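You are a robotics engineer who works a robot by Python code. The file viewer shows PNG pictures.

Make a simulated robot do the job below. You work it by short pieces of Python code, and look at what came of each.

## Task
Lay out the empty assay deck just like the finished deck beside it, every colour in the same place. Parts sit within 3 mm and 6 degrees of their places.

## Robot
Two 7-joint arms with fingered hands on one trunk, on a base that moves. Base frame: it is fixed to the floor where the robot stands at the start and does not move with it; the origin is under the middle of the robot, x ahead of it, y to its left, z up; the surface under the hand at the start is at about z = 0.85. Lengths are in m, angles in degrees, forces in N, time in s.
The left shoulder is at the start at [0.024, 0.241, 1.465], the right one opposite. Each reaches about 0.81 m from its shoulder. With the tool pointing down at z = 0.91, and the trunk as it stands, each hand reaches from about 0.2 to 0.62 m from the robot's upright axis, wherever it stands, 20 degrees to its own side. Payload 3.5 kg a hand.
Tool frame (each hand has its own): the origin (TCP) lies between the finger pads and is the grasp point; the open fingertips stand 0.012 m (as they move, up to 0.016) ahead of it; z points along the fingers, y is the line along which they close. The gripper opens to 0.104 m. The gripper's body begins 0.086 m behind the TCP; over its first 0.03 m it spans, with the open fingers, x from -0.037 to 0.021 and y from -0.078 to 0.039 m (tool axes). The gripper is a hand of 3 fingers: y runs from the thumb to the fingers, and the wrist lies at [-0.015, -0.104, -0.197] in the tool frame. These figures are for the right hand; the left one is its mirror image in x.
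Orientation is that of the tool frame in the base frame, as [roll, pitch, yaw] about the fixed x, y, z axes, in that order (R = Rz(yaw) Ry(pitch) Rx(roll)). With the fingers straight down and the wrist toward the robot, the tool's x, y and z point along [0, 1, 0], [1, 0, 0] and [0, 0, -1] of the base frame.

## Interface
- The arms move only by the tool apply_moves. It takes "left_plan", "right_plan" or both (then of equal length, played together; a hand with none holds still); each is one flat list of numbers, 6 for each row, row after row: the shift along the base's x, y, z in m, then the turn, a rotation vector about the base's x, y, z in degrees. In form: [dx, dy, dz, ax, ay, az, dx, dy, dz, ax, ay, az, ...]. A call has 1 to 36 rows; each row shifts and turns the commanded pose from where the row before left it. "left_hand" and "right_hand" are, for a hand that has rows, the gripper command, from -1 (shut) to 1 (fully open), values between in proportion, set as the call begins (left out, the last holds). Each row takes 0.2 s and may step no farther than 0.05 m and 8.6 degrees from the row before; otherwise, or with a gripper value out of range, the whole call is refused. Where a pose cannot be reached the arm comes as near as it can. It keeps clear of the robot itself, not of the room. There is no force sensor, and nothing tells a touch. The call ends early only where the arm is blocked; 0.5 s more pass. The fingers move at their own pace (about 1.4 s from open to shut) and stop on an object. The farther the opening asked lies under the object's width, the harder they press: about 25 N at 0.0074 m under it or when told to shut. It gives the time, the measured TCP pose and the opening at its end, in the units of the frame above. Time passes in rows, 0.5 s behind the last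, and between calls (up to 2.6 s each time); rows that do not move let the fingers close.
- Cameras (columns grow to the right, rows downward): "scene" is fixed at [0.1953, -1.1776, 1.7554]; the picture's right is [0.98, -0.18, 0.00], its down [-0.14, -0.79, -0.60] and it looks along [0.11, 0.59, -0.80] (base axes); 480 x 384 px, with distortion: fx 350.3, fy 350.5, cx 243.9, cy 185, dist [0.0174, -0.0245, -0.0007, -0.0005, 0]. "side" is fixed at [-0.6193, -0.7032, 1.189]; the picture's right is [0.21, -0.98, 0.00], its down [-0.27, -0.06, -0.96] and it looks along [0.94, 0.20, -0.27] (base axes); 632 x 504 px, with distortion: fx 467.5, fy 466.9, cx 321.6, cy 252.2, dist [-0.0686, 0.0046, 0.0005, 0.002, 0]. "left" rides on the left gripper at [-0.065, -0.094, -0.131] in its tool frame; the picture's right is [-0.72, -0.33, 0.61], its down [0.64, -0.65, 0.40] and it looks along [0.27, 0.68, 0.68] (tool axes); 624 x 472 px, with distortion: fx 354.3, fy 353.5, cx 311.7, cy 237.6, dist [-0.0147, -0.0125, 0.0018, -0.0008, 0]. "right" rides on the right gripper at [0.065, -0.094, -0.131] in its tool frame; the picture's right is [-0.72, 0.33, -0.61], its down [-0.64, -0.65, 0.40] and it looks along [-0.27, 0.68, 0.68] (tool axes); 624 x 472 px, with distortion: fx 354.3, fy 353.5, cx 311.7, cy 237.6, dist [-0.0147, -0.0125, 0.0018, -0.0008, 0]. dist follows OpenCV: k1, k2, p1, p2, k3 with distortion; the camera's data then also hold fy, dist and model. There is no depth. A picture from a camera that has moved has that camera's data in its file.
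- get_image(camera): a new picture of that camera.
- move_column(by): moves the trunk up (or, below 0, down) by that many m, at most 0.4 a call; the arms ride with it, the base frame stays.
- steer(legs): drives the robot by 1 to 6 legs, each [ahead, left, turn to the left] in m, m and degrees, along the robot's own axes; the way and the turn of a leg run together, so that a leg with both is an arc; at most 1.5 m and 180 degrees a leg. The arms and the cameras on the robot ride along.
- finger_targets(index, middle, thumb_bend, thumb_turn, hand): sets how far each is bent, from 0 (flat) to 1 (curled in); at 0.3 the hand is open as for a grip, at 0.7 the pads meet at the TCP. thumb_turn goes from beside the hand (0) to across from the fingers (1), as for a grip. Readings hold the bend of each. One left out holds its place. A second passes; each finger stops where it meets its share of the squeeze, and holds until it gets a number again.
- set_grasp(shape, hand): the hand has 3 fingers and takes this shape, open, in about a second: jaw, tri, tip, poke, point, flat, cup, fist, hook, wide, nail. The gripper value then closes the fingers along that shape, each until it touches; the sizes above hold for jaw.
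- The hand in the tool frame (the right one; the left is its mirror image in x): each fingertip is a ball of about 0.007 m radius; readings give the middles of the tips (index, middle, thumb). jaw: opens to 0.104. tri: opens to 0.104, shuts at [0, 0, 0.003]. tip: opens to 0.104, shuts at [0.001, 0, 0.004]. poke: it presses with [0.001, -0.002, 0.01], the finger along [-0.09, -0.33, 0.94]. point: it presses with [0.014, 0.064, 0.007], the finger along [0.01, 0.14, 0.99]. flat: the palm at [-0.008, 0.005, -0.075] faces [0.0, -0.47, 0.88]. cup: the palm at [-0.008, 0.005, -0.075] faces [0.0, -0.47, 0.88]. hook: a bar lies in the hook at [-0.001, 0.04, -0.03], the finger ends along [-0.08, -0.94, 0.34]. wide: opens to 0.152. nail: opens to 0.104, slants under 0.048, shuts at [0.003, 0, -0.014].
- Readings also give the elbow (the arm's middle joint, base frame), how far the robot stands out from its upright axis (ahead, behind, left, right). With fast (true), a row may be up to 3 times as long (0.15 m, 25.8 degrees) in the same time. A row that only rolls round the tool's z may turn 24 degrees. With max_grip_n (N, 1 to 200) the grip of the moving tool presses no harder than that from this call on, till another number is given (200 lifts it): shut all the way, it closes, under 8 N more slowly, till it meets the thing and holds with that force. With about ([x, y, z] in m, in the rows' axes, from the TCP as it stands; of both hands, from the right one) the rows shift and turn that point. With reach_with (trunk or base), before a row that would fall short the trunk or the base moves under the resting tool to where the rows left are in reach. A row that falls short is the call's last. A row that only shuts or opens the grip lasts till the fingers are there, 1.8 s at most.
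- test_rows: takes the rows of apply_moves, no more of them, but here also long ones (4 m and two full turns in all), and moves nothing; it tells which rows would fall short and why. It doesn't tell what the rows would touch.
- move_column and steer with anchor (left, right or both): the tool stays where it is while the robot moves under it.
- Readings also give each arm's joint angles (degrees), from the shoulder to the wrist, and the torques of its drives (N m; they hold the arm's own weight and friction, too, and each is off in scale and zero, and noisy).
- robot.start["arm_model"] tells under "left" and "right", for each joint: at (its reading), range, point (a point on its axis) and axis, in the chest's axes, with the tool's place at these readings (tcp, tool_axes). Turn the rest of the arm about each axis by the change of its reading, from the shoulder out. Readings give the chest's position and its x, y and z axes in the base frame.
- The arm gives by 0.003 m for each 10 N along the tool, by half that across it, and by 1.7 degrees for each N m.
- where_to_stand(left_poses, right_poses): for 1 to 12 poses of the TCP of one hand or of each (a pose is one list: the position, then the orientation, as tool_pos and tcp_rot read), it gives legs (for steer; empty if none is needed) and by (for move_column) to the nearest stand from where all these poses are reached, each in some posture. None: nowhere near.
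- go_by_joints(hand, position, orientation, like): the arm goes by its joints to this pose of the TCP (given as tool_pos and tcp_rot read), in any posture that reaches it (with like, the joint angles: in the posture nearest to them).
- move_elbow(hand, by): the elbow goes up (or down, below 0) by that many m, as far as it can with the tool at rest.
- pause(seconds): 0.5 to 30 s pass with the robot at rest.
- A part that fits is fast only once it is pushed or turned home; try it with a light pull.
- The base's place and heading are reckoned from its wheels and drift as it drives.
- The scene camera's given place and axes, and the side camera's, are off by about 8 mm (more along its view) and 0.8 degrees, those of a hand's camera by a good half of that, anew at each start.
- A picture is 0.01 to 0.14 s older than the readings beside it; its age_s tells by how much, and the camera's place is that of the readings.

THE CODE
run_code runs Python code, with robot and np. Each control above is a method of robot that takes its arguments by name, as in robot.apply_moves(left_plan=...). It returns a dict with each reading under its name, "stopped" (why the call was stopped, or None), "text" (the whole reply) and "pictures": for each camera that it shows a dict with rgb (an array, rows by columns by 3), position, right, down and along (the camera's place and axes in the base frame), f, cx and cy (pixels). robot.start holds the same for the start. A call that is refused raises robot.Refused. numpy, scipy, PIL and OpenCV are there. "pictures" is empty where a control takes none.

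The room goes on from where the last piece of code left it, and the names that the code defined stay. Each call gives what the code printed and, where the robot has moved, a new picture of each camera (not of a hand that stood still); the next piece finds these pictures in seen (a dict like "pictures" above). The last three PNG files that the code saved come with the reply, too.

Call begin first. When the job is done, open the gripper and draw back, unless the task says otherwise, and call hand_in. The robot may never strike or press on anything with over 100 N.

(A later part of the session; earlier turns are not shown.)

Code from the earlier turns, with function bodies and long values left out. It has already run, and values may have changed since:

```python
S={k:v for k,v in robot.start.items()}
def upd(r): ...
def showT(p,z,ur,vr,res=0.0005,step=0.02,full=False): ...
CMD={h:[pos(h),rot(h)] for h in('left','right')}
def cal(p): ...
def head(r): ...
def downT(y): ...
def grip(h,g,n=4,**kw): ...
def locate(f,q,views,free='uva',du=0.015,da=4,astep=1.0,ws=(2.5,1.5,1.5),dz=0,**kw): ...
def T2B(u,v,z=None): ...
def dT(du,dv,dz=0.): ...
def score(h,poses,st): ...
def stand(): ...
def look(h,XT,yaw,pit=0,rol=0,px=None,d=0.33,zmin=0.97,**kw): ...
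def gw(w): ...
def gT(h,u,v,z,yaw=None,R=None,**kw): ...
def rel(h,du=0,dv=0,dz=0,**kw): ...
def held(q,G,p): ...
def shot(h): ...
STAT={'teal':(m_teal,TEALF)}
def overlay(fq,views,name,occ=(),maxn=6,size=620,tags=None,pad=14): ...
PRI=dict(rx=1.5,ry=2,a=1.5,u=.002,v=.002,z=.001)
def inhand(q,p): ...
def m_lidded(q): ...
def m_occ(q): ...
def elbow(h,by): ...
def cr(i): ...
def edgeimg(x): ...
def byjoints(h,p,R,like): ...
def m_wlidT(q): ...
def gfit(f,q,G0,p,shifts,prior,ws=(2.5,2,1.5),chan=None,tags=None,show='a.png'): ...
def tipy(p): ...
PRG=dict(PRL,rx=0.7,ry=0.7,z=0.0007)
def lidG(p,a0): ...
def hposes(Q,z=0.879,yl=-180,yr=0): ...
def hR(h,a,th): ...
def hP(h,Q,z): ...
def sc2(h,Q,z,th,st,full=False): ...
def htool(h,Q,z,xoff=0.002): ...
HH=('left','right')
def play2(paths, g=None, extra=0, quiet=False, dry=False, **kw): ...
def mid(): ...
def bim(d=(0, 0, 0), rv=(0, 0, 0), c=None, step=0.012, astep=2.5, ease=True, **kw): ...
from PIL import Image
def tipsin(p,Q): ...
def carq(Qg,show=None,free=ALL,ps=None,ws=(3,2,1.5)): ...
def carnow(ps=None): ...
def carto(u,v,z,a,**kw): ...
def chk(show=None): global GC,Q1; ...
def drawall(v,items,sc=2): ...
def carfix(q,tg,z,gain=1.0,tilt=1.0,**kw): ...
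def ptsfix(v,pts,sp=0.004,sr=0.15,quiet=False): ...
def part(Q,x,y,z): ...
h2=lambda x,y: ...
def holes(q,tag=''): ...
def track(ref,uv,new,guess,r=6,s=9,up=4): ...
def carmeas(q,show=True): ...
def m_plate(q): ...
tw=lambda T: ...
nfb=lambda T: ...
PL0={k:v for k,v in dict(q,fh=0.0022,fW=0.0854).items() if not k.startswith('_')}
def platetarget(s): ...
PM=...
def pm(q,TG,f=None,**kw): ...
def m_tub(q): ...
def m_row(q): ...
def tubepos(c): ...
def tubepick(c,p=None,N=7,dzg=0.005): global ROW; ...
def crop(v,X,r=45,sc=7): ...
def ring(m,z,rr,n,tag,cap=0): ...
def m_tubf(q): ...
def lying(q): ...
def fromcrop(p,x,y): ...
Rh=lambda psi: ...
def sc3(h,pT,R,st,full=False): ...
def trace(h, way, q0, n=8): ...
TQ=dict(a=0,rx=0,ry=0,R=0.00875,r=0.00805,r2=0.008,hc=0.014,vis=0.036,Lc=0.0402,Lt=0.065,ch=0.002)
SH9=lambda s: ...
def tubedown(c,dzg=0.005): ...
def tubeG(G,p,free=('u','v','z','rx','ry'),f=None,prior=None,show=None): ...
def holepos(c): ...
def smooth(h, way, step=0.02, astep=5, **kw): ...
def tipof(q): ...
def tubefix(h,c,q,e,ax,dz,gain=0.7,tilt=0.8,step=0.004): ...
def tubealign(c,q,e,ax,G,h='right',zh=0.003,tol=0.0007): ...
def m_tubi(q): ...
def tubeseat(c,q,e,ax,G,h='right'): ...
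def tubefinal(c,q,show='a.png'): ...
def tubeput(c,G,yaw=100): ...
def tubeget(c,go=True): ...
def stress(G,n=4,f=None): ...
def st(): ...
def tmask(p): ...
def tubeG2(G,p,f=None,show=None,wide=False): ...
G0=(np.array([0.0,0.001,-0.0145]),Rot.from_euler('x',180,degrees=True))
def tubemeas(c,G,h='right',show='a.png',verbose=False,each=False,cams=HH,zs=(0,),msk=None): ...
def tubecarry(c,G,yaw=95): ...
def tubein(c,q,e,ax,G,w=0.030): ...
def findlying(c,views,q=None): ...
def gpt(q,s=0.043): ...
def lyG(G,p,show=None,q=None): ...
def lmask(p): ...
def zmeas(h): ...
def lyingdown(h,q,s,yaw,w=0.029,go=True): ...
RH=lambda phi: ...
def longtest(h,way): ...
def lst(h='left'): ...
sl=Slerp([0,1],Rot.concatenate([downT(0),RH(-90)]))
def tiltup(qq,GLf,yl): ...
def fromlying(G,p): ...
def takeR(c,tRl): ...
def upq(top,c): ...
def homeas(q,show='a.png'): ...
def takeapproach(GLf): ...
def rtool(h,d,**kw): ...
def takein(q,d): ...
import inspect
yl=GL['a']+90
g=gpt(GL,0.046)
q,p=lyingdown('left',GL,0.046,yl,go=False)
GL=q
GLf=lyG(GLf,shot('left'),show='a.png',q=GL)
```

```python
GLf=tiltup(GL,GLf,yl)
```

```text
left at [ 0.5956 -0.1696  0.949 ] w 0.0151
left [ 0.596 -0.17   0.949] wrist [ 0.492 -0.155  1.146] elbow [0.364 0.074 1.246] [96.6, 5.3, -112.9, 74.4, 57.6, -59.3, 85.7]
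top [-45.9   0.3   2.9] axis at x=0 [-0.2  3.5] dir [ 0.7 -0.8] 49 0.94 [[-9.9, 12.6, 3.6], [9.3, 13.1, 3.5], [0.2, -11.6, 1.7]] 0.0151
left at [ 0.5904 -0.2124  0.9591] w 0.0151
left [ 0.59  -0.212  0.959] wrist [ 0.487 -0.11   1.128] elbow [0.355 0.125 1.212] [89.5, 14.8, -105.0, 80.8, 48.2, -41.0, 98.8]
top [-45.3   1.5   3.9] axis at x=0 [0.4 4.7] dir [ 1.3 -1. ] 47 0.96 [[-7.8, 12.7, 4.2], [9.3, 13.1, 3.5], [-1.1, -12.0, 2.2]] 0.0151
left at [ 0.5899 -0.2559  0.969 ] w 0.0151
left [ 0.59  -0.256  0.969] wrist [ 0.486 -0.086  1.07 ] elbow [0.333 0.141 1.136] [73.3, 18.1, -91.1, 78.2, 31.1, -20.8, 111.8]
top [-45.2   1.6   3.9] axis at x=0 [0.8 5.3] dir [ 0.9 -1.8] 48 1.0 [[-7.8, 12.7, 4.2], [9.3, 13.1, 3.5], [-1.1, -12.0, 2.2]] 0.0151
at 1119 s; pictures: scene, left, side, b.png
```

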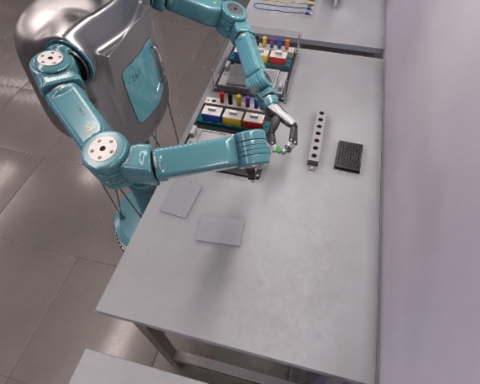

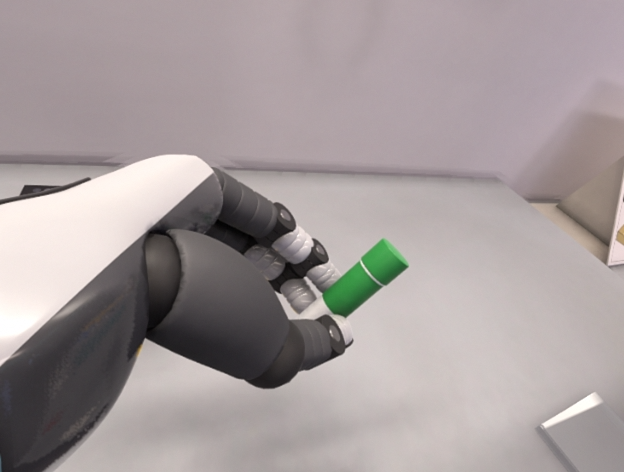

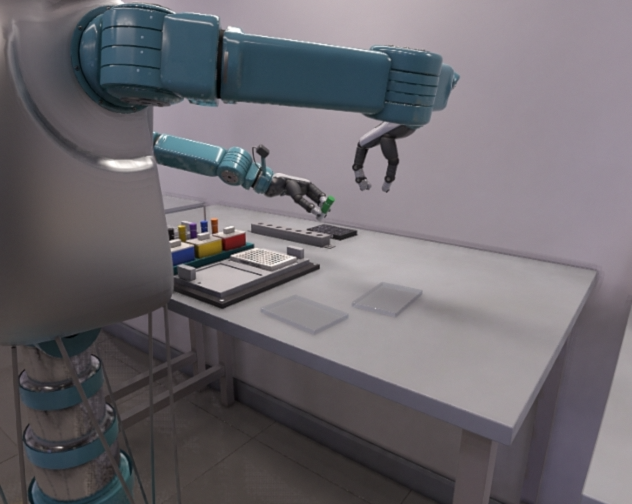

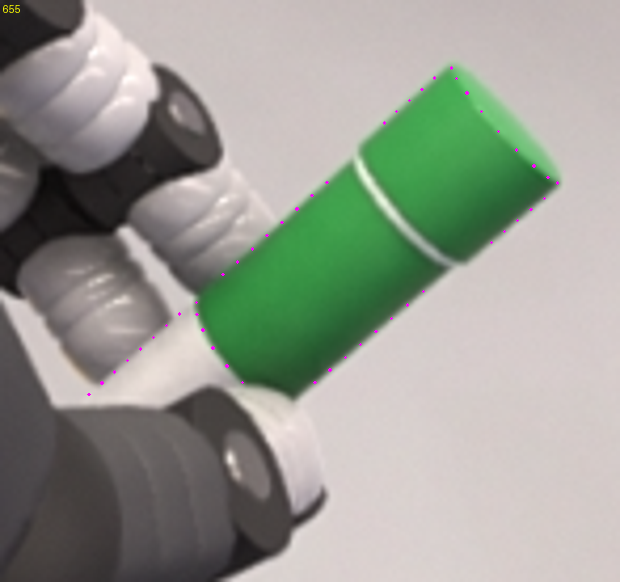

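```python
q,d,ax,pr=takeapproach(GLf); lst('right')
```

```text
[ 0.59105032 -0.28442562  1.00199407] [ 0.01669729 -0.54838396  0.83605994]
every row is in reach
right fingertips at the last pose, as now bent (base frame): [[0.407, -0.471, 0.999], [0.424, -0.4
right at [ 0.593  -0.3341  1.077 ] w 0.0338
right [ 0.593 -0.334  1.077] wrist [ 0.612 -0.529  1.184] elbow [ 0.331 -0.533  1.187] [79.4, 29.4, -60.6, 39.3, 134.9, -85.9, -85.3]
right at [ 0.5931 -0.3042  1.0291] w 0.0338
top in right tool [ 0.2  2.5 31.8] axis [0.3 0.7] 62 0.95 e [-0.1 -0.1 -0.5]
right [ 0.593 -0.304  1.029] wrist [ 0.612 -0.499  1.136] elbow [ 0.333 -0.514  1.161] [74.6, 25.8, -59.9, 38.5, 133.0, -82.0, -88.8]
at 1124 s; pictures: scene, right, side, a.png
```

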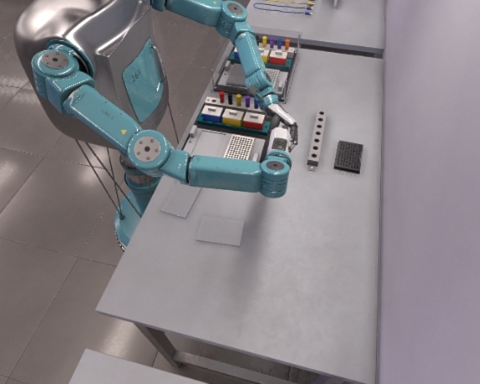

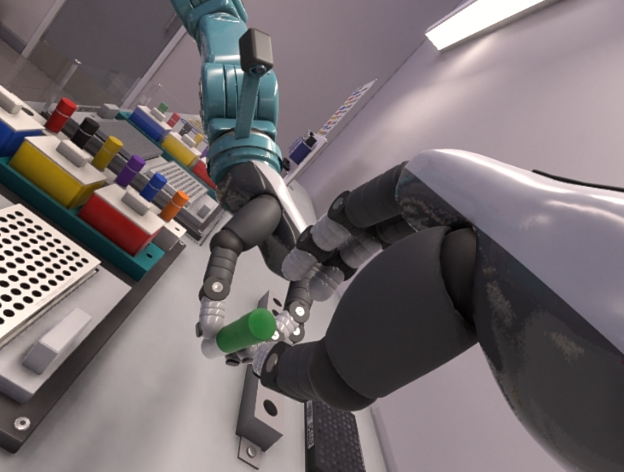

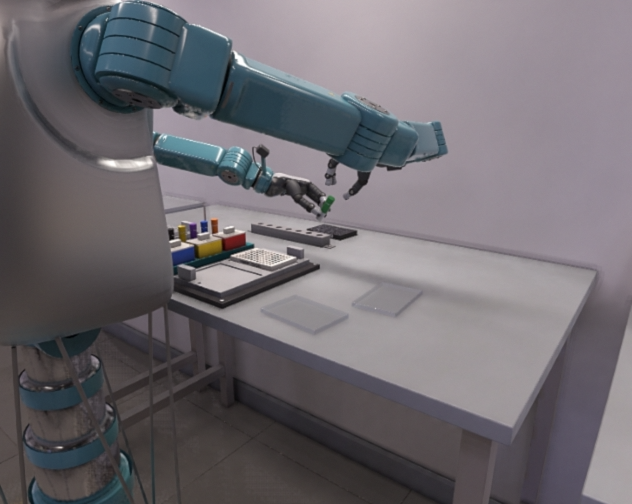

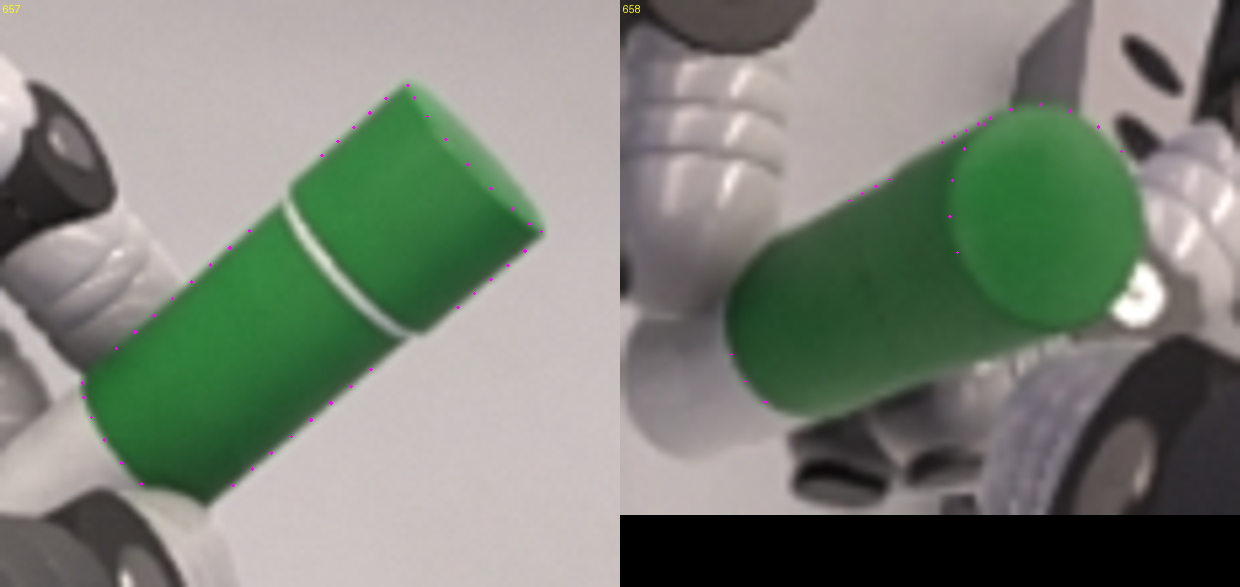

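```python
q,d,ax,pr=takein(q,d); lst('right'); print(S['left_fingertips'])
```

```text
top in right tool [-0.3  0.4  2.2] axis [-0.7  0.7] 56 0.98 e [-0.5 -0.3 -1.2]
top in right tool [  0.8   2.4 -14.4] axis [-0.6 -0.4] 48 0.98 e [-0.4 -0.7 -0.3]
right [ 0.592 -0.279  0.988] wrist [ 0.611 -0.474  1.095] elbow [ 0.334 -0.494  1.149] [72.4, 21.2, -62.2, 33.6, 134.0, -79.5, -93.6]
[[-0.0078, 0.0127, 0.0042], [0.0093, 0.0131, 0.0035], [0.0009, -0.0134, 0.0023]]
at 1126 s; pictures: scene, right, side, a.png
```

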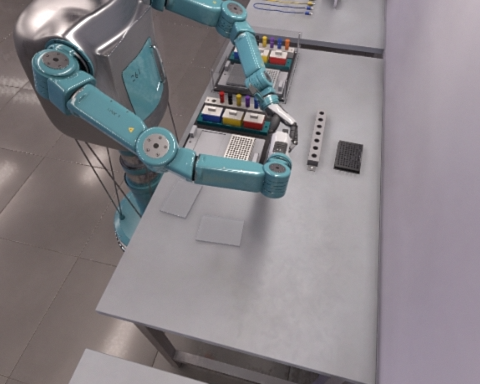

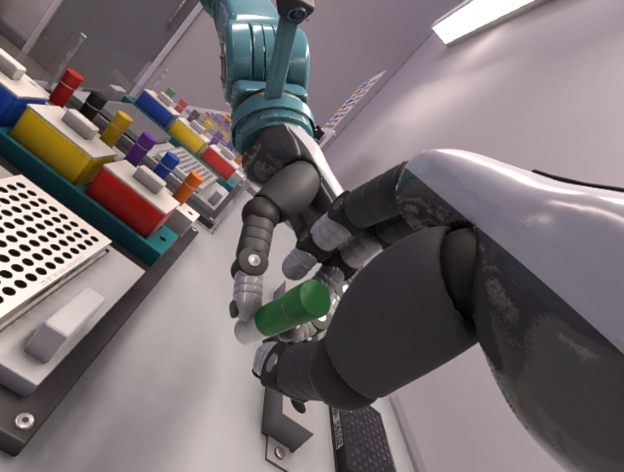

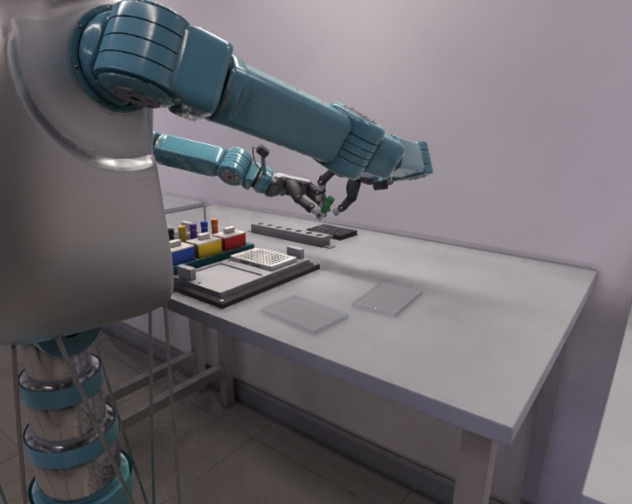

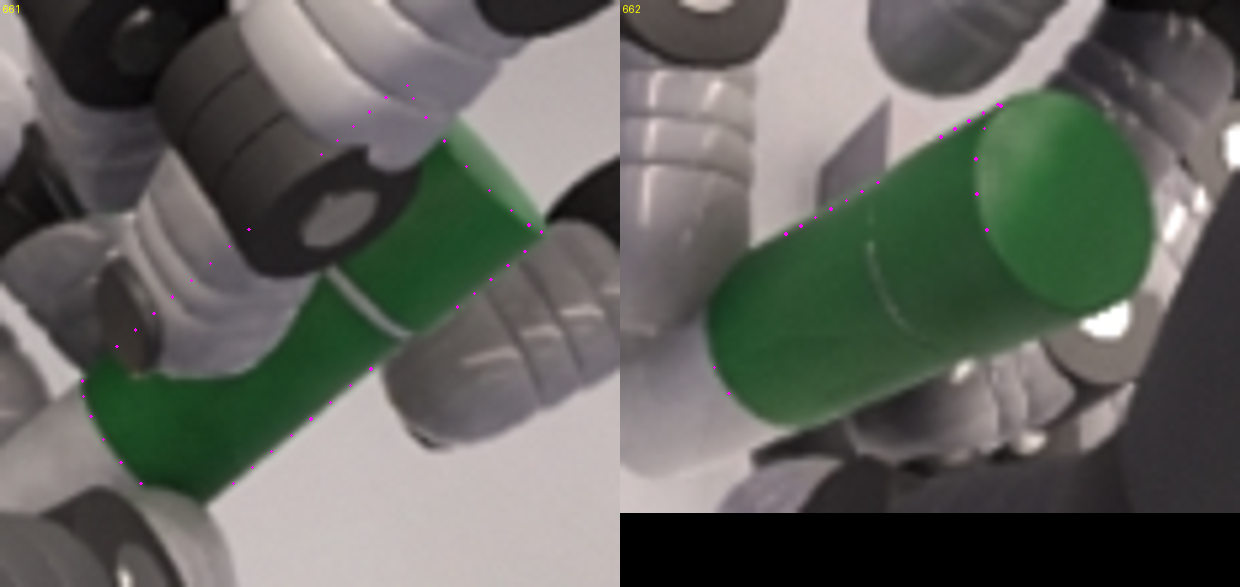

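```python
rtool('right',[0.0003,0.0006,0.0015],step=0.004,quiet=True,extra=1)
r=grip('right',gw(0.0065),7,max_grip_n=16); print(head(r)[:200]); print(S['right_fingertips'],S['right_grip_width'])
G,q2=tubeG2(G0,shot('right'),f=m_tubi,wide=True,show='a.png')
```

```text
right joints allow a turn about the tool's z of: [60.0, 0.0]
[[0.0089, 0.0115, 0.0044], [-0.0092, 0.011, 0.0029], [0.0003, -0.0126, 0.0019]] 0.0111
G top [  0.5   1.9 -16.6] axis [-0.1 -0.9] 34 0.91 0.0111
at 1128 s; pictures: scene, right, side, a.png
```

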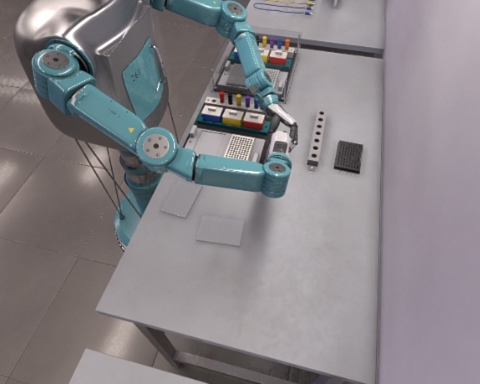

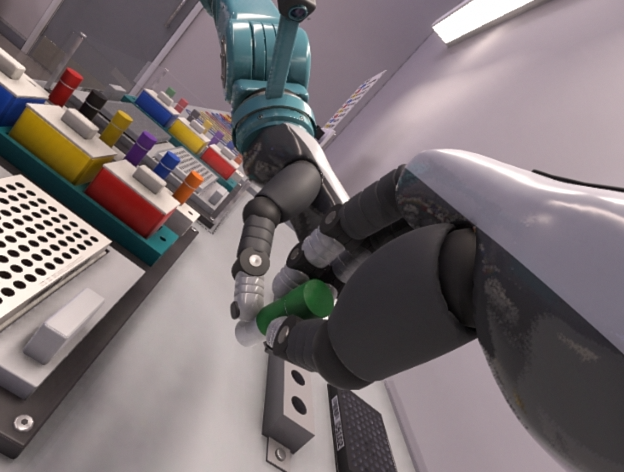

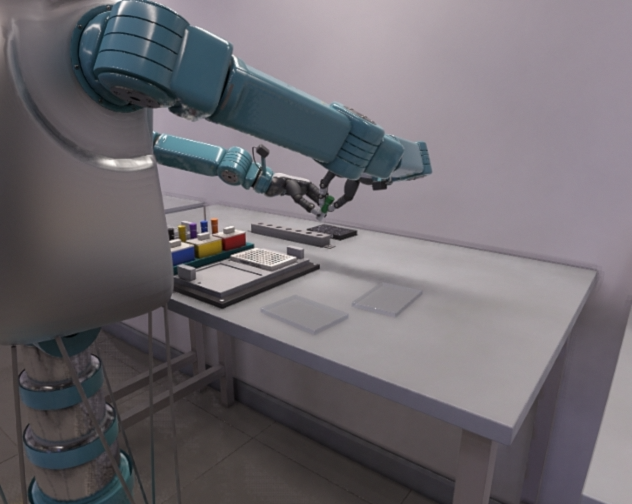

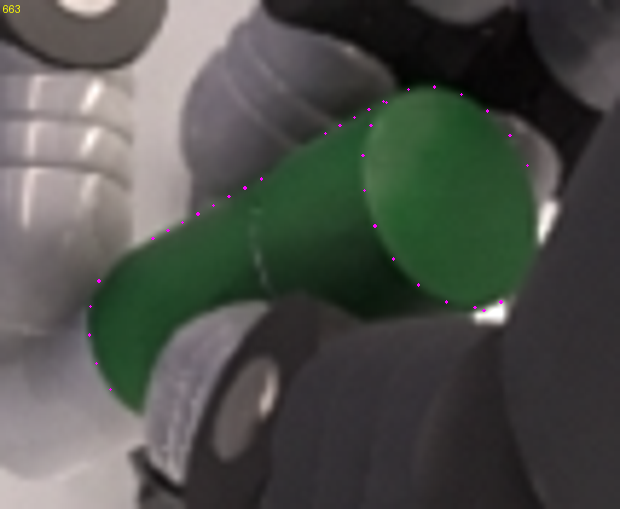

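```python
grip('left',gw(0.03),6); print(S['left_grip_width'],S['right_fingertips'])
G,q2=tubeG2(G,shot('right'),f=m_tubi,wide=True); assert abs(G[0][2]+0.0164)<0.003
p0,R0=CMD['right']; cc=-R0.apply([0,0,1])
smooth('right',[(p0+cc*0.05,R0)],step=0.008,astep=3)
G,q2=tubeG2(G,shot('right'),wide=True); assert abs(G[0][2]+0.0164)<0.003
smooth('left',[(T2B(0.59,-0.20,0.98),sl(0.4)),(T2B(0.585,-0.12,1.00),sl(0.1)),(T2B(0.575,-0.06,1.03),downT(0))],step=0.02,astep=5); lst()
smooth('right',[(T2B(0.57,-0.28,1.01),downT(92))],step=0.010,astep=3); lst('right')
G,q2=tubeG2(G,shot('right'),wide=True,show='a.png'); print(S['right_fingertips'])
c='green'; H=holepos(c)
p=look('left',(0.35,0.007,0.89),-45,-10,0,px=(470,200),d=0.37,zmin=1.02); lst()
print(longtest('right',[(T2B(0.55,-0.12,0.997),downT(95)),(T2B(H[0],H[1],0.997),downT(95)),(T2B(H[0],H[1],0.915),downT(95))])[:300])
```

```text
0.0286 [[0.0086, 0.0108, 0.004], [-0.0092, 0.011, 0.0029], [0.0003, -0.0126, 0.0019]]
G top [  0.8   2.5 -16. ] axis [-1.4 -2.6] 36 0.97 0.0109
right at [ 0.5903 -0.3042  1.0304] w 0.0102
G top [  0.4   3.6 -15. ] axis [-1.8 -3.2] 55 0.93 0.0102
left at [ 0.5748 -0.0612  1.0313] w 0.0286
left [ 0.575 -0.061  1.031] wrist [ 0.471 -0.047  1.228] elbow [0.335 0.182 1.32 ] [112.1, 25.8, -116.3, 97.0, 64.1, -59.4, 82.8]
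right at [ 0.5703 -0.2818  1.0098] w 0.0103
right [ 0.57  -0.282  1.01 ] wrist [ 0.589 -0.386  1.206] elbow [ 0.342 -0.519  1.209] [86.5, 26.7, -80.8, 61.1, 113.1, -71.8, -63.1]
G top [ -0.1   3.  -15.4] axis [-0.2 -3.2] 54 0.94 0.0103
[[0.0094, 0.0102, 0.0034], [-0.0092, 0.011, 0.0029], [0.0003, -0.0126, 0.0019]]
left [0.324 0.176 1.044] wrist [0.237 0.284 1.219] elbow [-0.028  0.357  1.193] [121.7, 115.6, -115.9, 134.2, 102.9, -54.0, -30.8]
every row is in reach
right fingertips at the last pose, as now bent (base frame): [[0.245, -0.102, 0.911], [0.262, -0.107, 0.912], [0.246, -0.126, 0.913]]
at 1143 s; pictures: scene, right, left, side, a.png
```

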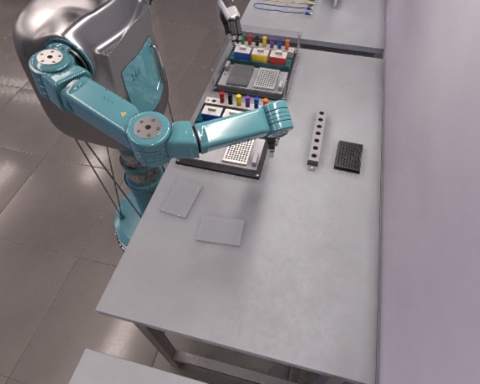

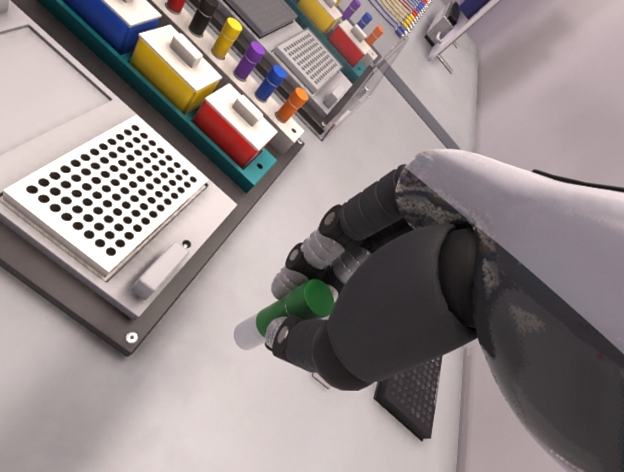

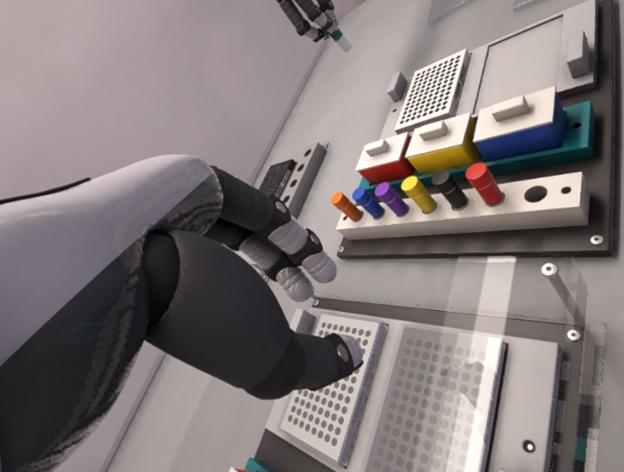

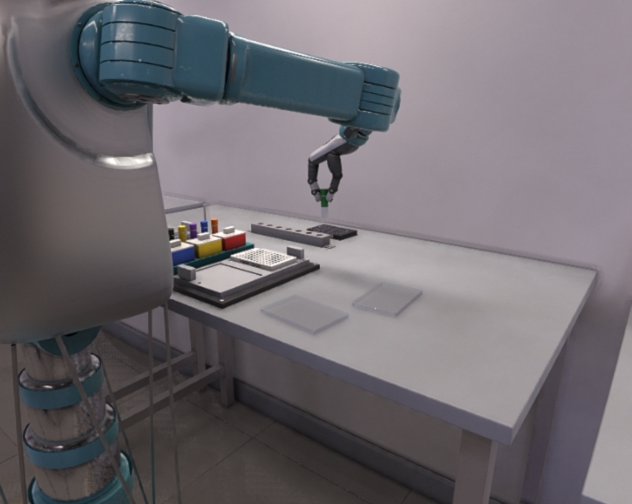

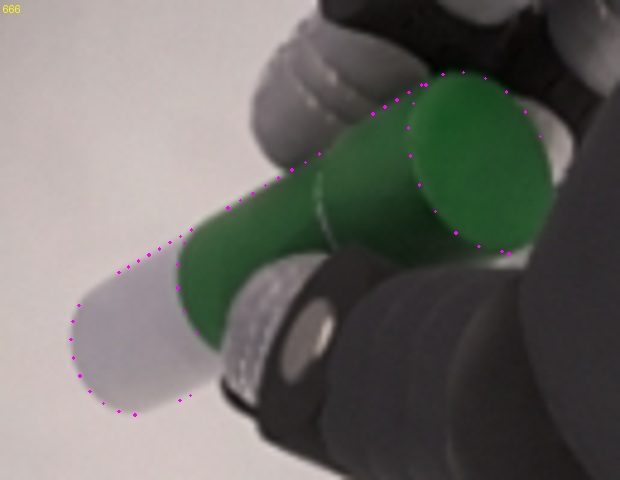

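```python
smooth('right',[(T2B(0.55,-0.12,0.999),downT(93)),(T2B(0.43,-0.02,0.999),downT(95))],step=0.014,astep=3)
G,q2=tubeG2(G,shot('right'),wide=True); assert abs(G[0][2]+0.0160)<0.003
smooth('right',[(T2B(H[0],H[1],0.997),downT(95))],step=0.014,astep=3); lst('right')
G,q2=tubeG2(G,shot('right'),wide=True); print(S['right_fingertips'])
assert abs(G[0][2]+0.0160)<0.003
b=tipof(held(TQ,G,shot('right')))[0]; print(b-H)
smooth('right',[(CMD['right'][0]+dT(H[0]-b[0],H[1]-b[1],0.903-b[2]),downT(95))],step=0.010,astep=3)
q,e,ax,G=tubemeas(c,G)
```

```text
right at [ 0.4298 -0.0208  0.9991] w 0.0105
G top [  0.2   2.3 -16.5] axis [-0.4 -3.1] 52 0.96 0.0105
right at [0.2952 0.0053 0.9961] w 0.0105
right [0.295 0.005 0.996] wrist [ 0.319 -0.098  1.193] elbow [ 0.362 -0.372  1.234] [93.1, -1.4, -98.5, 103.3, 77.0, -45.9, 14.7]
G top [ -0.    2.7 -16.1] axis [-0.3 -3.3] 49 1.0 0.0105
[[0.0094, 0.0102, 0.0034], [-0.0092, 0.011, 0.0029], [0.0003, -0.0126, 0.0019]]
[ 0.00091032 -0.00182419  0.05951973]
right at [0.291 0.008 0.953] w 0.0105
fit end [-2.   2.1 15.1] at rim [-2.   2.1] lean [-0.1  3.5] 84 0.99 cmd [-1.2 -0.1  0.8] w 0.0105
at 1153 s; pictures: scene, right, side, a.png
```

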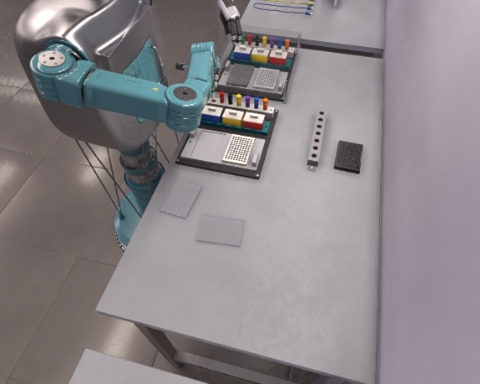

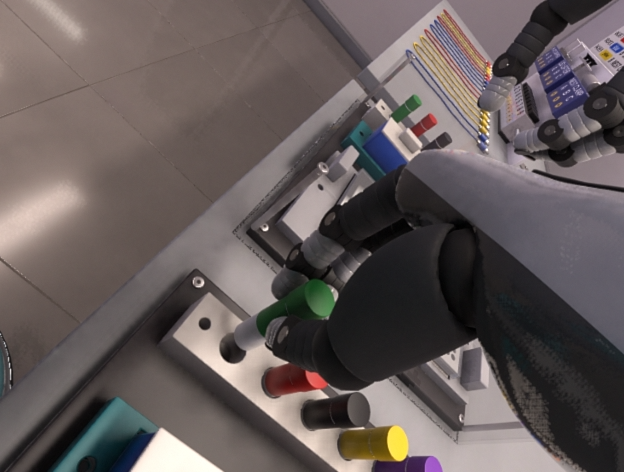

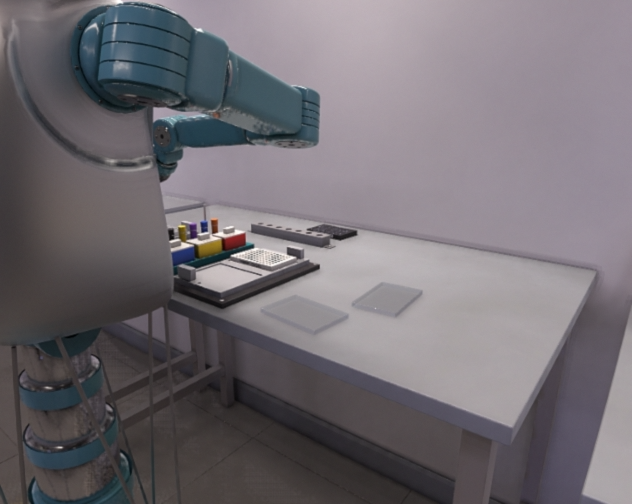

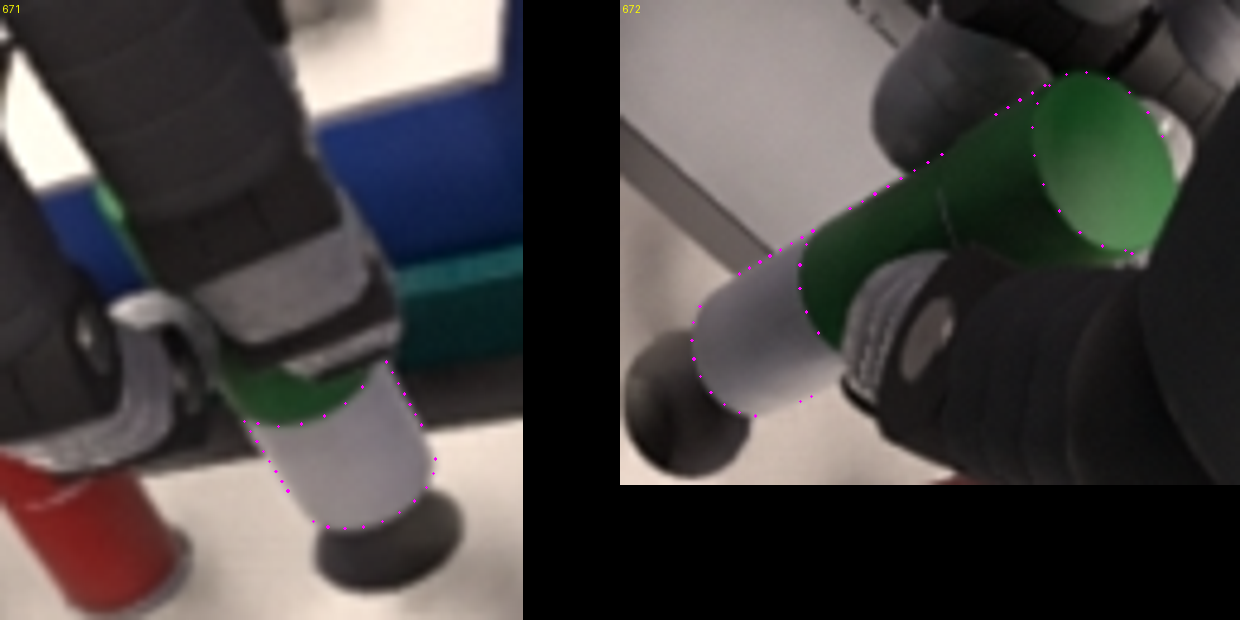

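```python
q,e,ax,G=tubealign(c,q,e,ax,G)
qf=tubein(c,q,e,ax,G)
```

```text
fit end [1.5 0.4 4.2] at rim [1.5 0.4] lean [-0.   0.8] 83 0.92 cmd [ 1.8  0.9 -0.1] w 0.0105
fit end [0.4 0.4 4.3] at rim [0.4 0.4] lean [-0.2  0.8] 84 0.93 cmd [0.3 0.8 1.4] w 0.0105
fit end [ 0.5 -0.8 -5.6] at rim [ 0.5 -0.7] lean [-0.1  0.8] 38 0.95 cmd [ 0.7 -0.  -0.1] w 0.0105
fit end [  0.1   0.2 -21.1] at rim [-0.3 -0.1] lean [-1.2 -0.8] 36 1.0 cmd [-0.1 -0.7  1. ] w 0.0108
green final top [-0.1  0.5] 0.931 tilt -0.0 -0.0 89 0.96
at 1162 s; pictures: scene, right, side, a.png
```

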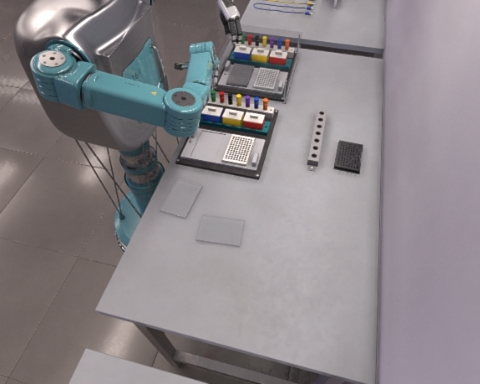

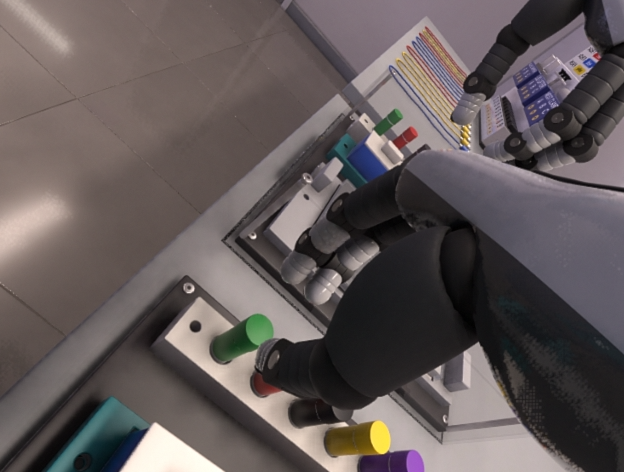

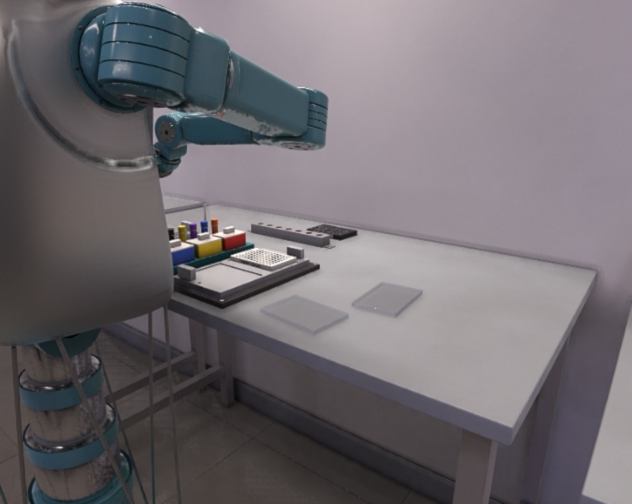

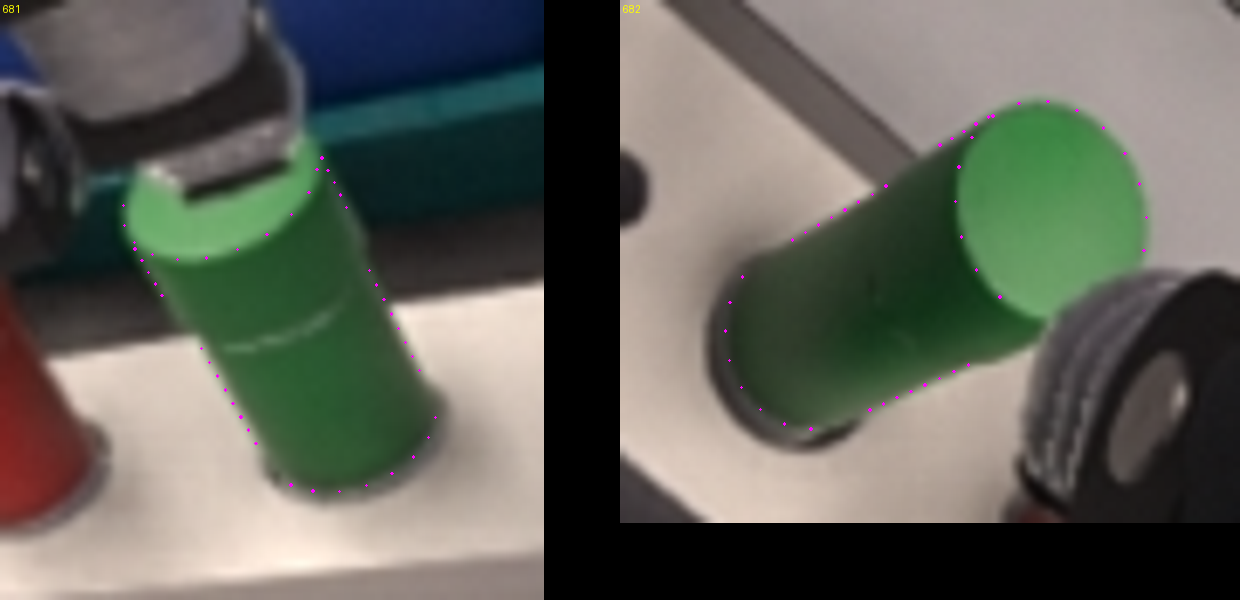

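```python
smooth('right',[(T2B(0.30,-0.02,1.02),downT(90)),(T2B(0.42,-0.36,1.04),downT(30))],step=0.035,astep=6); lst('right')
for h in HH:
    r=upd(robot.set_grasp(shape='jaw',hand=h)); grip(h,1,1,max_grip_n=200)
smooth('left',[(T2B(0.50,0.05,1.05),downT(-20)),(T2B(0.60,-0.02,1.03),downT(-5))],step=0.035,astep=6); lst()
pA=shot('left')
print({k:v for k,v in PL0.items() if not k.startswith('_')}); print(PM, PRI, PRG); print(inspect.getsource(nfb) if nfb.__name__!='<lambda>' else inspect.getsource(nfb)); print(STAT.keys())
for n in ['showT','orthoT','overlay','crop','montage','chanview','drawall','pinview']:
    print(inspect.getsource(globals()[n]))
```

```text
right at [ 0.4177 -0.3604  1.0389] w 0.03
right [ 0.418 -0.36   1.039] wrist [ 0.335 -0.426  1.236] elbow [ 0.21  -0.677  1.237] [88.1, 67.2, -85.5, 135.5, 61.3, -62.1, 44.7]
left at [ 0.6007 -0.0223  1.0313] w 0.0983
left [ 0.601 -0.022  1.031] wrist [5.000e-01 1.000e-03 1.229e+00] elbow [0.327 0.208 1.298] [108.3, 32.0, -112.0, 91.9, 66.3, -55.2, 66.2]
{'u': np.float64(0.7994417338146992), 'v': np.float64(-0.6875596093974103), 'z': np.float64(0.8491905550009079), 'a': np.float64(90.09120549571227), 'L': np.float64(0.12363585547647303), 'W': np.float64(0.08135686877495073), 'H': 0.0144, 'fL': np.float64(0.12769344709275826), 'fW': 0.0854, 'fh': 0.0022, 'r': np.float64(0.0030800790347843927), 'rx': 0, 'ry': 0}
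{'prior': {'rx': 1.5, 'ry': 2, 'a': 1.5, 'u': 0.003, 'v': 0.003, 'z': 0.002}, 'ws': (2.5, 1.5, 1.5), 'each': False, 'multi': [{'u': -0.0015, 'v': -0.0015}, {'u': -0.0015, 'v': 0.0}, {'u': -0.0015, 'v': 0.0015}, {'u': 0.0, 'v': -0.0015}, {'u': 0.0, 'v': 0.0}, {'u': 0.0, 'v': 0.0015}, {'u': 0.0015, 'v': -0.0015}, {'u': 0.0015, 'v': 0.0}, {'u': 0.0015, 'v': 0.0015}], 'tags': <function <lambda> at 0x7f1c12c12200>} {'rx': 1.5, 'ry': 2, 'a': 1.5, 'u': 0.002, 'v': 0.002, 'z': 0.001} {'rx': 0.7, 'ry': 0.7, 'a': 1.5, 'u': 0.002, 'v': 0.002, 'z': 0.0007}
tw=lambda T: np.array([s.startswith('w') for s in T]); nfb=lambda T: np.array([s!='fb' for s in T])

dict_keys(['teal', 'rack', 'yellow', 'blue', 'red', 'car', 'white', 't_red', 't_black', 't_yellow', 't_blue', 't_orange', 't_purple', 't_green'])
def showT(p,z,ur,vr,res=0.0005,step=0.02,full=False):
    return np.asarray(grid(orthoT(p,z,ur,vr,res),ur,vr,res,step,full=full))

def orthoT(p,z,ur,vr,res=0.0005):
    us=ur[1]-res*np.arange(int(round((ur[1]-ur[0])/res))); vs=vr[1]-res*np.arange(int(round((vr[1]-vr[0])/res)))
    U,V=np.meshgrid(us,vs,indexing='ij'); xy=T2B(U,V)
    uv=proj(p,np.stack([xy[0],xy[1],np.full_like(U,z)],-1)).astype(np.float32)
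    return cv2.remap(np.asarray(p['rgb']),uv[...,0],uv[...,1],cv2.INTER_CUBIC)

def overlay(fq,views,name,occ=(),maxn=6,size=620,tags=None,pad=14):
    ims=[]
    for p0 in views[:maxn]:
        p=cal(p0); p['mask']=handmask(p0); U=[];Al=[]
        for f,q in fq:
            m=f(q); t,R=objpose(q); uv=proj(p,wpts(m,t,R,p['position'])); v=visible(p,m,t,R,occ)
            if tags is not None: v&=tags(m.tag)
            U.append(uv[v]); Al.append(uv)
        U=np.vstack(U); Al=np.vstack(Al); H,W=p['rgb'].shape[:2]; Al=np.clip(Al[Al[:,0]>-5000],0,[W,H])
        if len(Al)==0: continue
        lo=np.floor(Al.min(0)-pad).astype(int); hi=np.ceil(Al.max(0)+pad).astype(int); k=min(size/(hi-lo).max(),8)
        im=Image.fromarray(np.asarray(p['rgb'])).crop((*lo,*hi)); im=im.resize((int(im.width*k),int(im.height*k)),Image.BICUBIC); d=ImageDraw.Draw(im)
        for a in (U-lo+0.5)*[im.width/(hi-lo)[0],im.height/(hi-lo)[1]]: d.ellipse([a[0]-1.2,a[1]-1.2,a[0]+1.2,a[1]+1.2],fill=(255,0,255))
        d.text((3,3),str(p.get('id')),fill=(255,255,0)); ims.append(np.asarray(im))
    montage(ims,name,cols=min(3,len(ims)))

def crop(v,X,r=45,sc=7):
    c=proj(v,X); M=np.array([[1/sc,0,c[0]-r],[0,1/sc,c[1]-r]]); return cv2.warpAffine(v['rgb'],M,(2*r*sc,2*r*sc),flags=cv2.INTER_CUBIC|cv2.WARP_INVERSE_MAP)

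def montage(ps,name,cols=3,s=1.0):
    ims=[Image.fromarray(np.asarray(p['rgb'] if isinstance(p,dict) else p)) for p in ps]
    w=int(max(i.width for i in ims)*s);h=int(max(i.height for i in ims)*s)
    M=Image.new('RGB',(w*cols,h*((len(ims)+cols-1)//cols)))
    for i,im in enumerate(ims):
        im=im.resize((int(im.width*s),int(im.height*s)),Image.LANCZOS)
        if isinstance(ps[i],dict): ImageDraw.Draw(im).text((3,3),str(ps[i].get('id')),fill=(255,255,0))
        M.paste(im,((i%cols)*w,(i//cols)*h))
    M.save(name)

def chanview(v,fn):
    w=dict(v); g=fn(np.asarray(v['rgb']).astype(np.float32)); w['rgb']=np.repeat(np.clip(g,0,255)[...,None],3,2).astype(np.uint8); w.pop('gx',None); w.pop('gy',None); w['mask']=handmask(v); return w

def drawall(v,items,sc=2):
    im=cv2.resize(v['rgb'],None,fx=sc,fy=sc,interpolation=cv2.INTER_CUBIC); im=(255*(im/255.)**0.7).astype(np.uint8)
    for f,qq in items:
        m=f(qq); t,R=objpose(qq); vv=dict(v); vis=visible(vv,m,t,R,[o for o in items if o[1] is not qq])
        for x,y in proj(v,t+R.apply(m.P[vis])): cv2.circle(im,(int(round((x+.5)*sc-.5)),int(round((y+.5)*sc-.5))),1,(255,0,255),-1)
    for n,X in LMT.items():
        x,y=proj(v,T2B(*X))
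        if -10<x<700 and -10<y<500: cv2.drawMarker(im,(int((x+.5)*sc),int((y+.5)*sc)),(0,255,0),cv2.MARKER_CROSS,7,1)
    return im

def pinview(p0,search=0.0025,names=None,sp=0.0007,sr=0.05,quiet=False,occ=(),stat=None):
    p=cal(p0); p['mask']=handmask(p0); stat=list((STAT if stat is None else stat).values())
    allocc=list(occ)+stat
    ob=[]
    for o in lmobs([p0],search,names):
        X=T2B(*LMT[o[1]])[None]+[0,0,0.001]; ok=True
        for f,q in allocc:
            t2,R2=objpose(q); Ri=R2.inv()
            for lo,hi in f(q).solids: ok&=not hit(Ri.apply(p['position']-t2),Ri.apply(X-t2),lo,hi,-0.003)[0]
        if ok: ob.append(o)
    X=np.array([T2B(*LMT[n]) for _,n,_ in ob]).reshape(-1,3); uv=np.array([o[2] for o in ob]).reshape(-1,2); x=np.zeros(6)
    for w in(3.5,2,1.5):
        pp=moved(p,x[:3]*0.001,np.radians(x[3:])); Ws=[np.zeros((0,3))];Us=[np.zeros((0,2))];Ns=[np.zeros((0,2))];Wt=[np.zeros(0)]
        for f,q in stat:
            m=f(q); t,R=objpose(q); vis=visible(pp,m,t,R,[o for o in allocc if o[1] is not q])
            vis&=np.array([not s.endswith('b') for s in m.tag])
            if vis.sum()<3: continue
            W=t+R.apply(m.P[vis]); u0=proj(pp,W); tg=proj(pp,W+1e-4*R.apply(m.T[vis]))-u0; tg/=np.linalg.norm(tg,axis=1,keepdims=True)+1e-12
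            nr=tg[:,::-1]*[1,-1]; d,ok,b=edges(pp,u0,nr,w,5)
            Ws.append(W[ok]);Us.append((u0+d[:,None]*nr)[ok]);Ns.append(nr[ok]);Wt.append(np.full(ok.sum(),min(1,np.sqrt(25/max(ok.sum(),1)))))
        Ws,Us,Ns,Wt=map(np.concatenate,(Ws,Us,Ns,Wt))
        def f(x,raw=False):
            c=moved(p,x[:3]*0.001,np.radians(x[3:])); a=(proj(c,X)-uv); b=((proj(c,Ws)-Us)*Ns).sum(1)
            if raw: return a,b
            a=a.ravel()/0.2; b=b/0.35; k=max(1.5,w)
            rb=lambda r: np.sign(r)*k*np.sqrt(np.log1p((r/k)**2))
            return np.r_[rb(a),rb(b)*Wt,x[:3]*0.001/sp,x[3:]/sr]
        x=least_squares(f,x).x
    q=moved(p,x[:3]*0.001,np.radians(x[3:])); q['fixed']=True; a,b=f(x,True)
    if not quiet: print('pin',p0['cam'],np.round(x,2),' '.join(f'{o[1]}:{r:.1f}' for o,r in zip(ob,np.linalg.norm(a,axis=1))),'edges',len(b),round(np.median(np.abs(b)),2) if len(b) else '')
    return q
at 1171 s; pictures: scene, right, left, side
```

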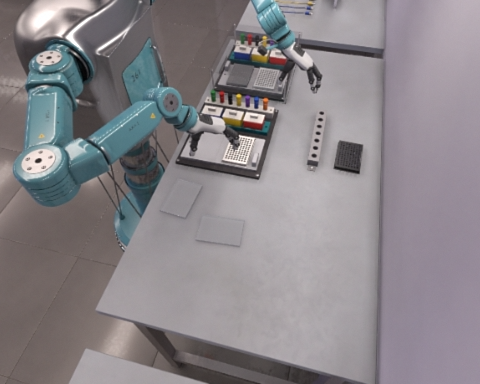

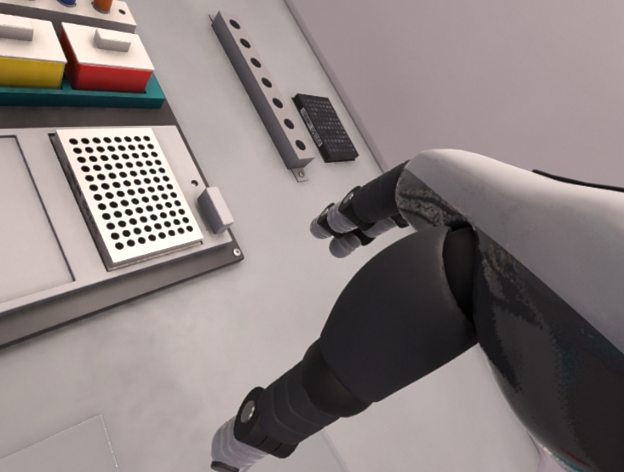

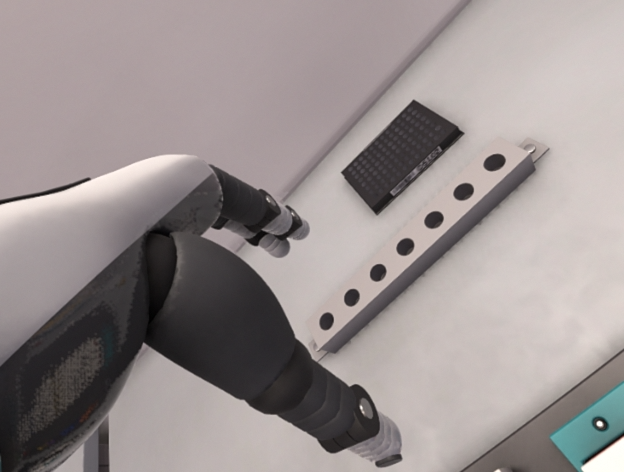

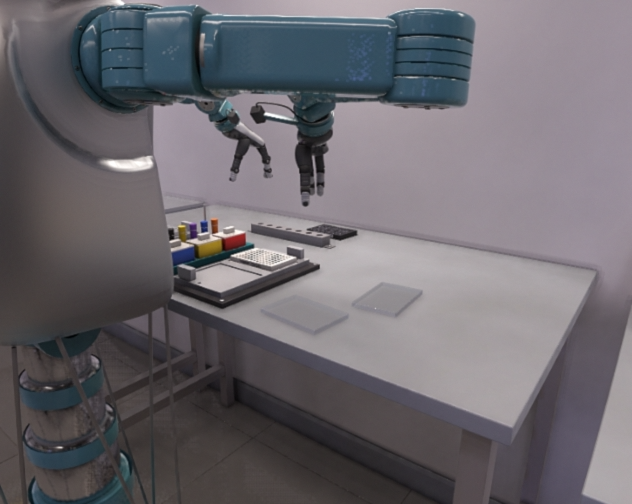

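```python
pB=shot('right')
gam=lambda a: 255*(a.mean(2)/255)**0.6
BK=dict(PL0,u=0.795,v=-0.12,z=0.849,a=90,wells=0)
BK=locate(m_plate,BK,[pA,pB],du=0.02,da=8,tags=nfb)
overlay([(m_plate,BK)],[pA,pB],'a.png',tags=nfb)
Image.fromarray(showT(cal(pA),0.876,(0.64,0.88),(-0.24,0.14),0.0004)).save('b.png')
print(stand())
g=(BK['u'],BK['v'],0.864); y=BK['a']-90
for hd in (25,35,45,55):
  for dz in (-0.21,-0.25,-0.29):
    print(hd,dz,[(v,score('right',[(g,y),((g[0],g[1],0.93),y)],(0.02,v,hd,dz)).astype(int).tolist()) for v in (-0.12,-0.06,0.0,0.06)])
```

```text
u=812.21(0.51) v=-126.08(0.41) a=87.88(0.15) | n=136/144 in=0.93 med=0.16 emax=1.4
[ 0.00529111 -0.16595304  0.46856973 -0.2146    ]
25 -0.21 [(-0.12, [-234, -136]), (-0.06, [-157, -68]), (0.0, [-105, -21]), (0.06, [-105, -2])]
25 -0.25 [(-0.12, [-172, -105]), (-0.06, [-103, -32]), (0.0, [-52, 5]), (0.06, [-28, 11])]
25 -0.29 [(-0.12, [-118, -84]), (-0.06, [-54, -15]), (0.0, [-10, 11]), (0.06, [5, 16])]
35 -0.21 [(-0.12, [-46, 12]), (-0.06, [7, 24]), (0.0, [16, 30]), (0.06, [18, 31])]
35 -0.25 [(-0.12, [3, 19]), (-0.06, [20, 29]), (0.0, [26, 34]), (0.06, [27, 35])]
35 -0.29 [(-0.12, [15, 23]), (-0.06, [27, 32]), (0.0, [32, 37]), (0.06, [33, 38])]
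45 -0.21 [(-0.12, [26, 37]), (-0.06, [33, 43]), (0.0, [36, 45]), (0.06, [35, 45])]
45 -0.25 [(-0.12, [33, 41]), (-0.06, [40, 46]), (0.0, [42, 49]), (0.06, [42, 48])]
45 -0.29 [(-0.12, [39, 43]), (-0.06, [44, 49]), (0.0, [47, 51]), (0.06, [46, 50])]
55 -0.21 [(-0.12, [42, 51]), (-0.06, [46, 54]), (0.0, [46, 55]), (0.06, [44, 52])]
55 -0.25 [(-0.12, [48, 54]), (-0.06, [51, 57]), (0.0, [52, 54]), (0.06, [50, 48])]
55 -0.29 [(-0.12, [52, 52]), (-0.06, [55, 56]), (0.0, [56, 52]), (0.06, [50, 46])]
at 1171 s; pictures: a.png, b.png
```

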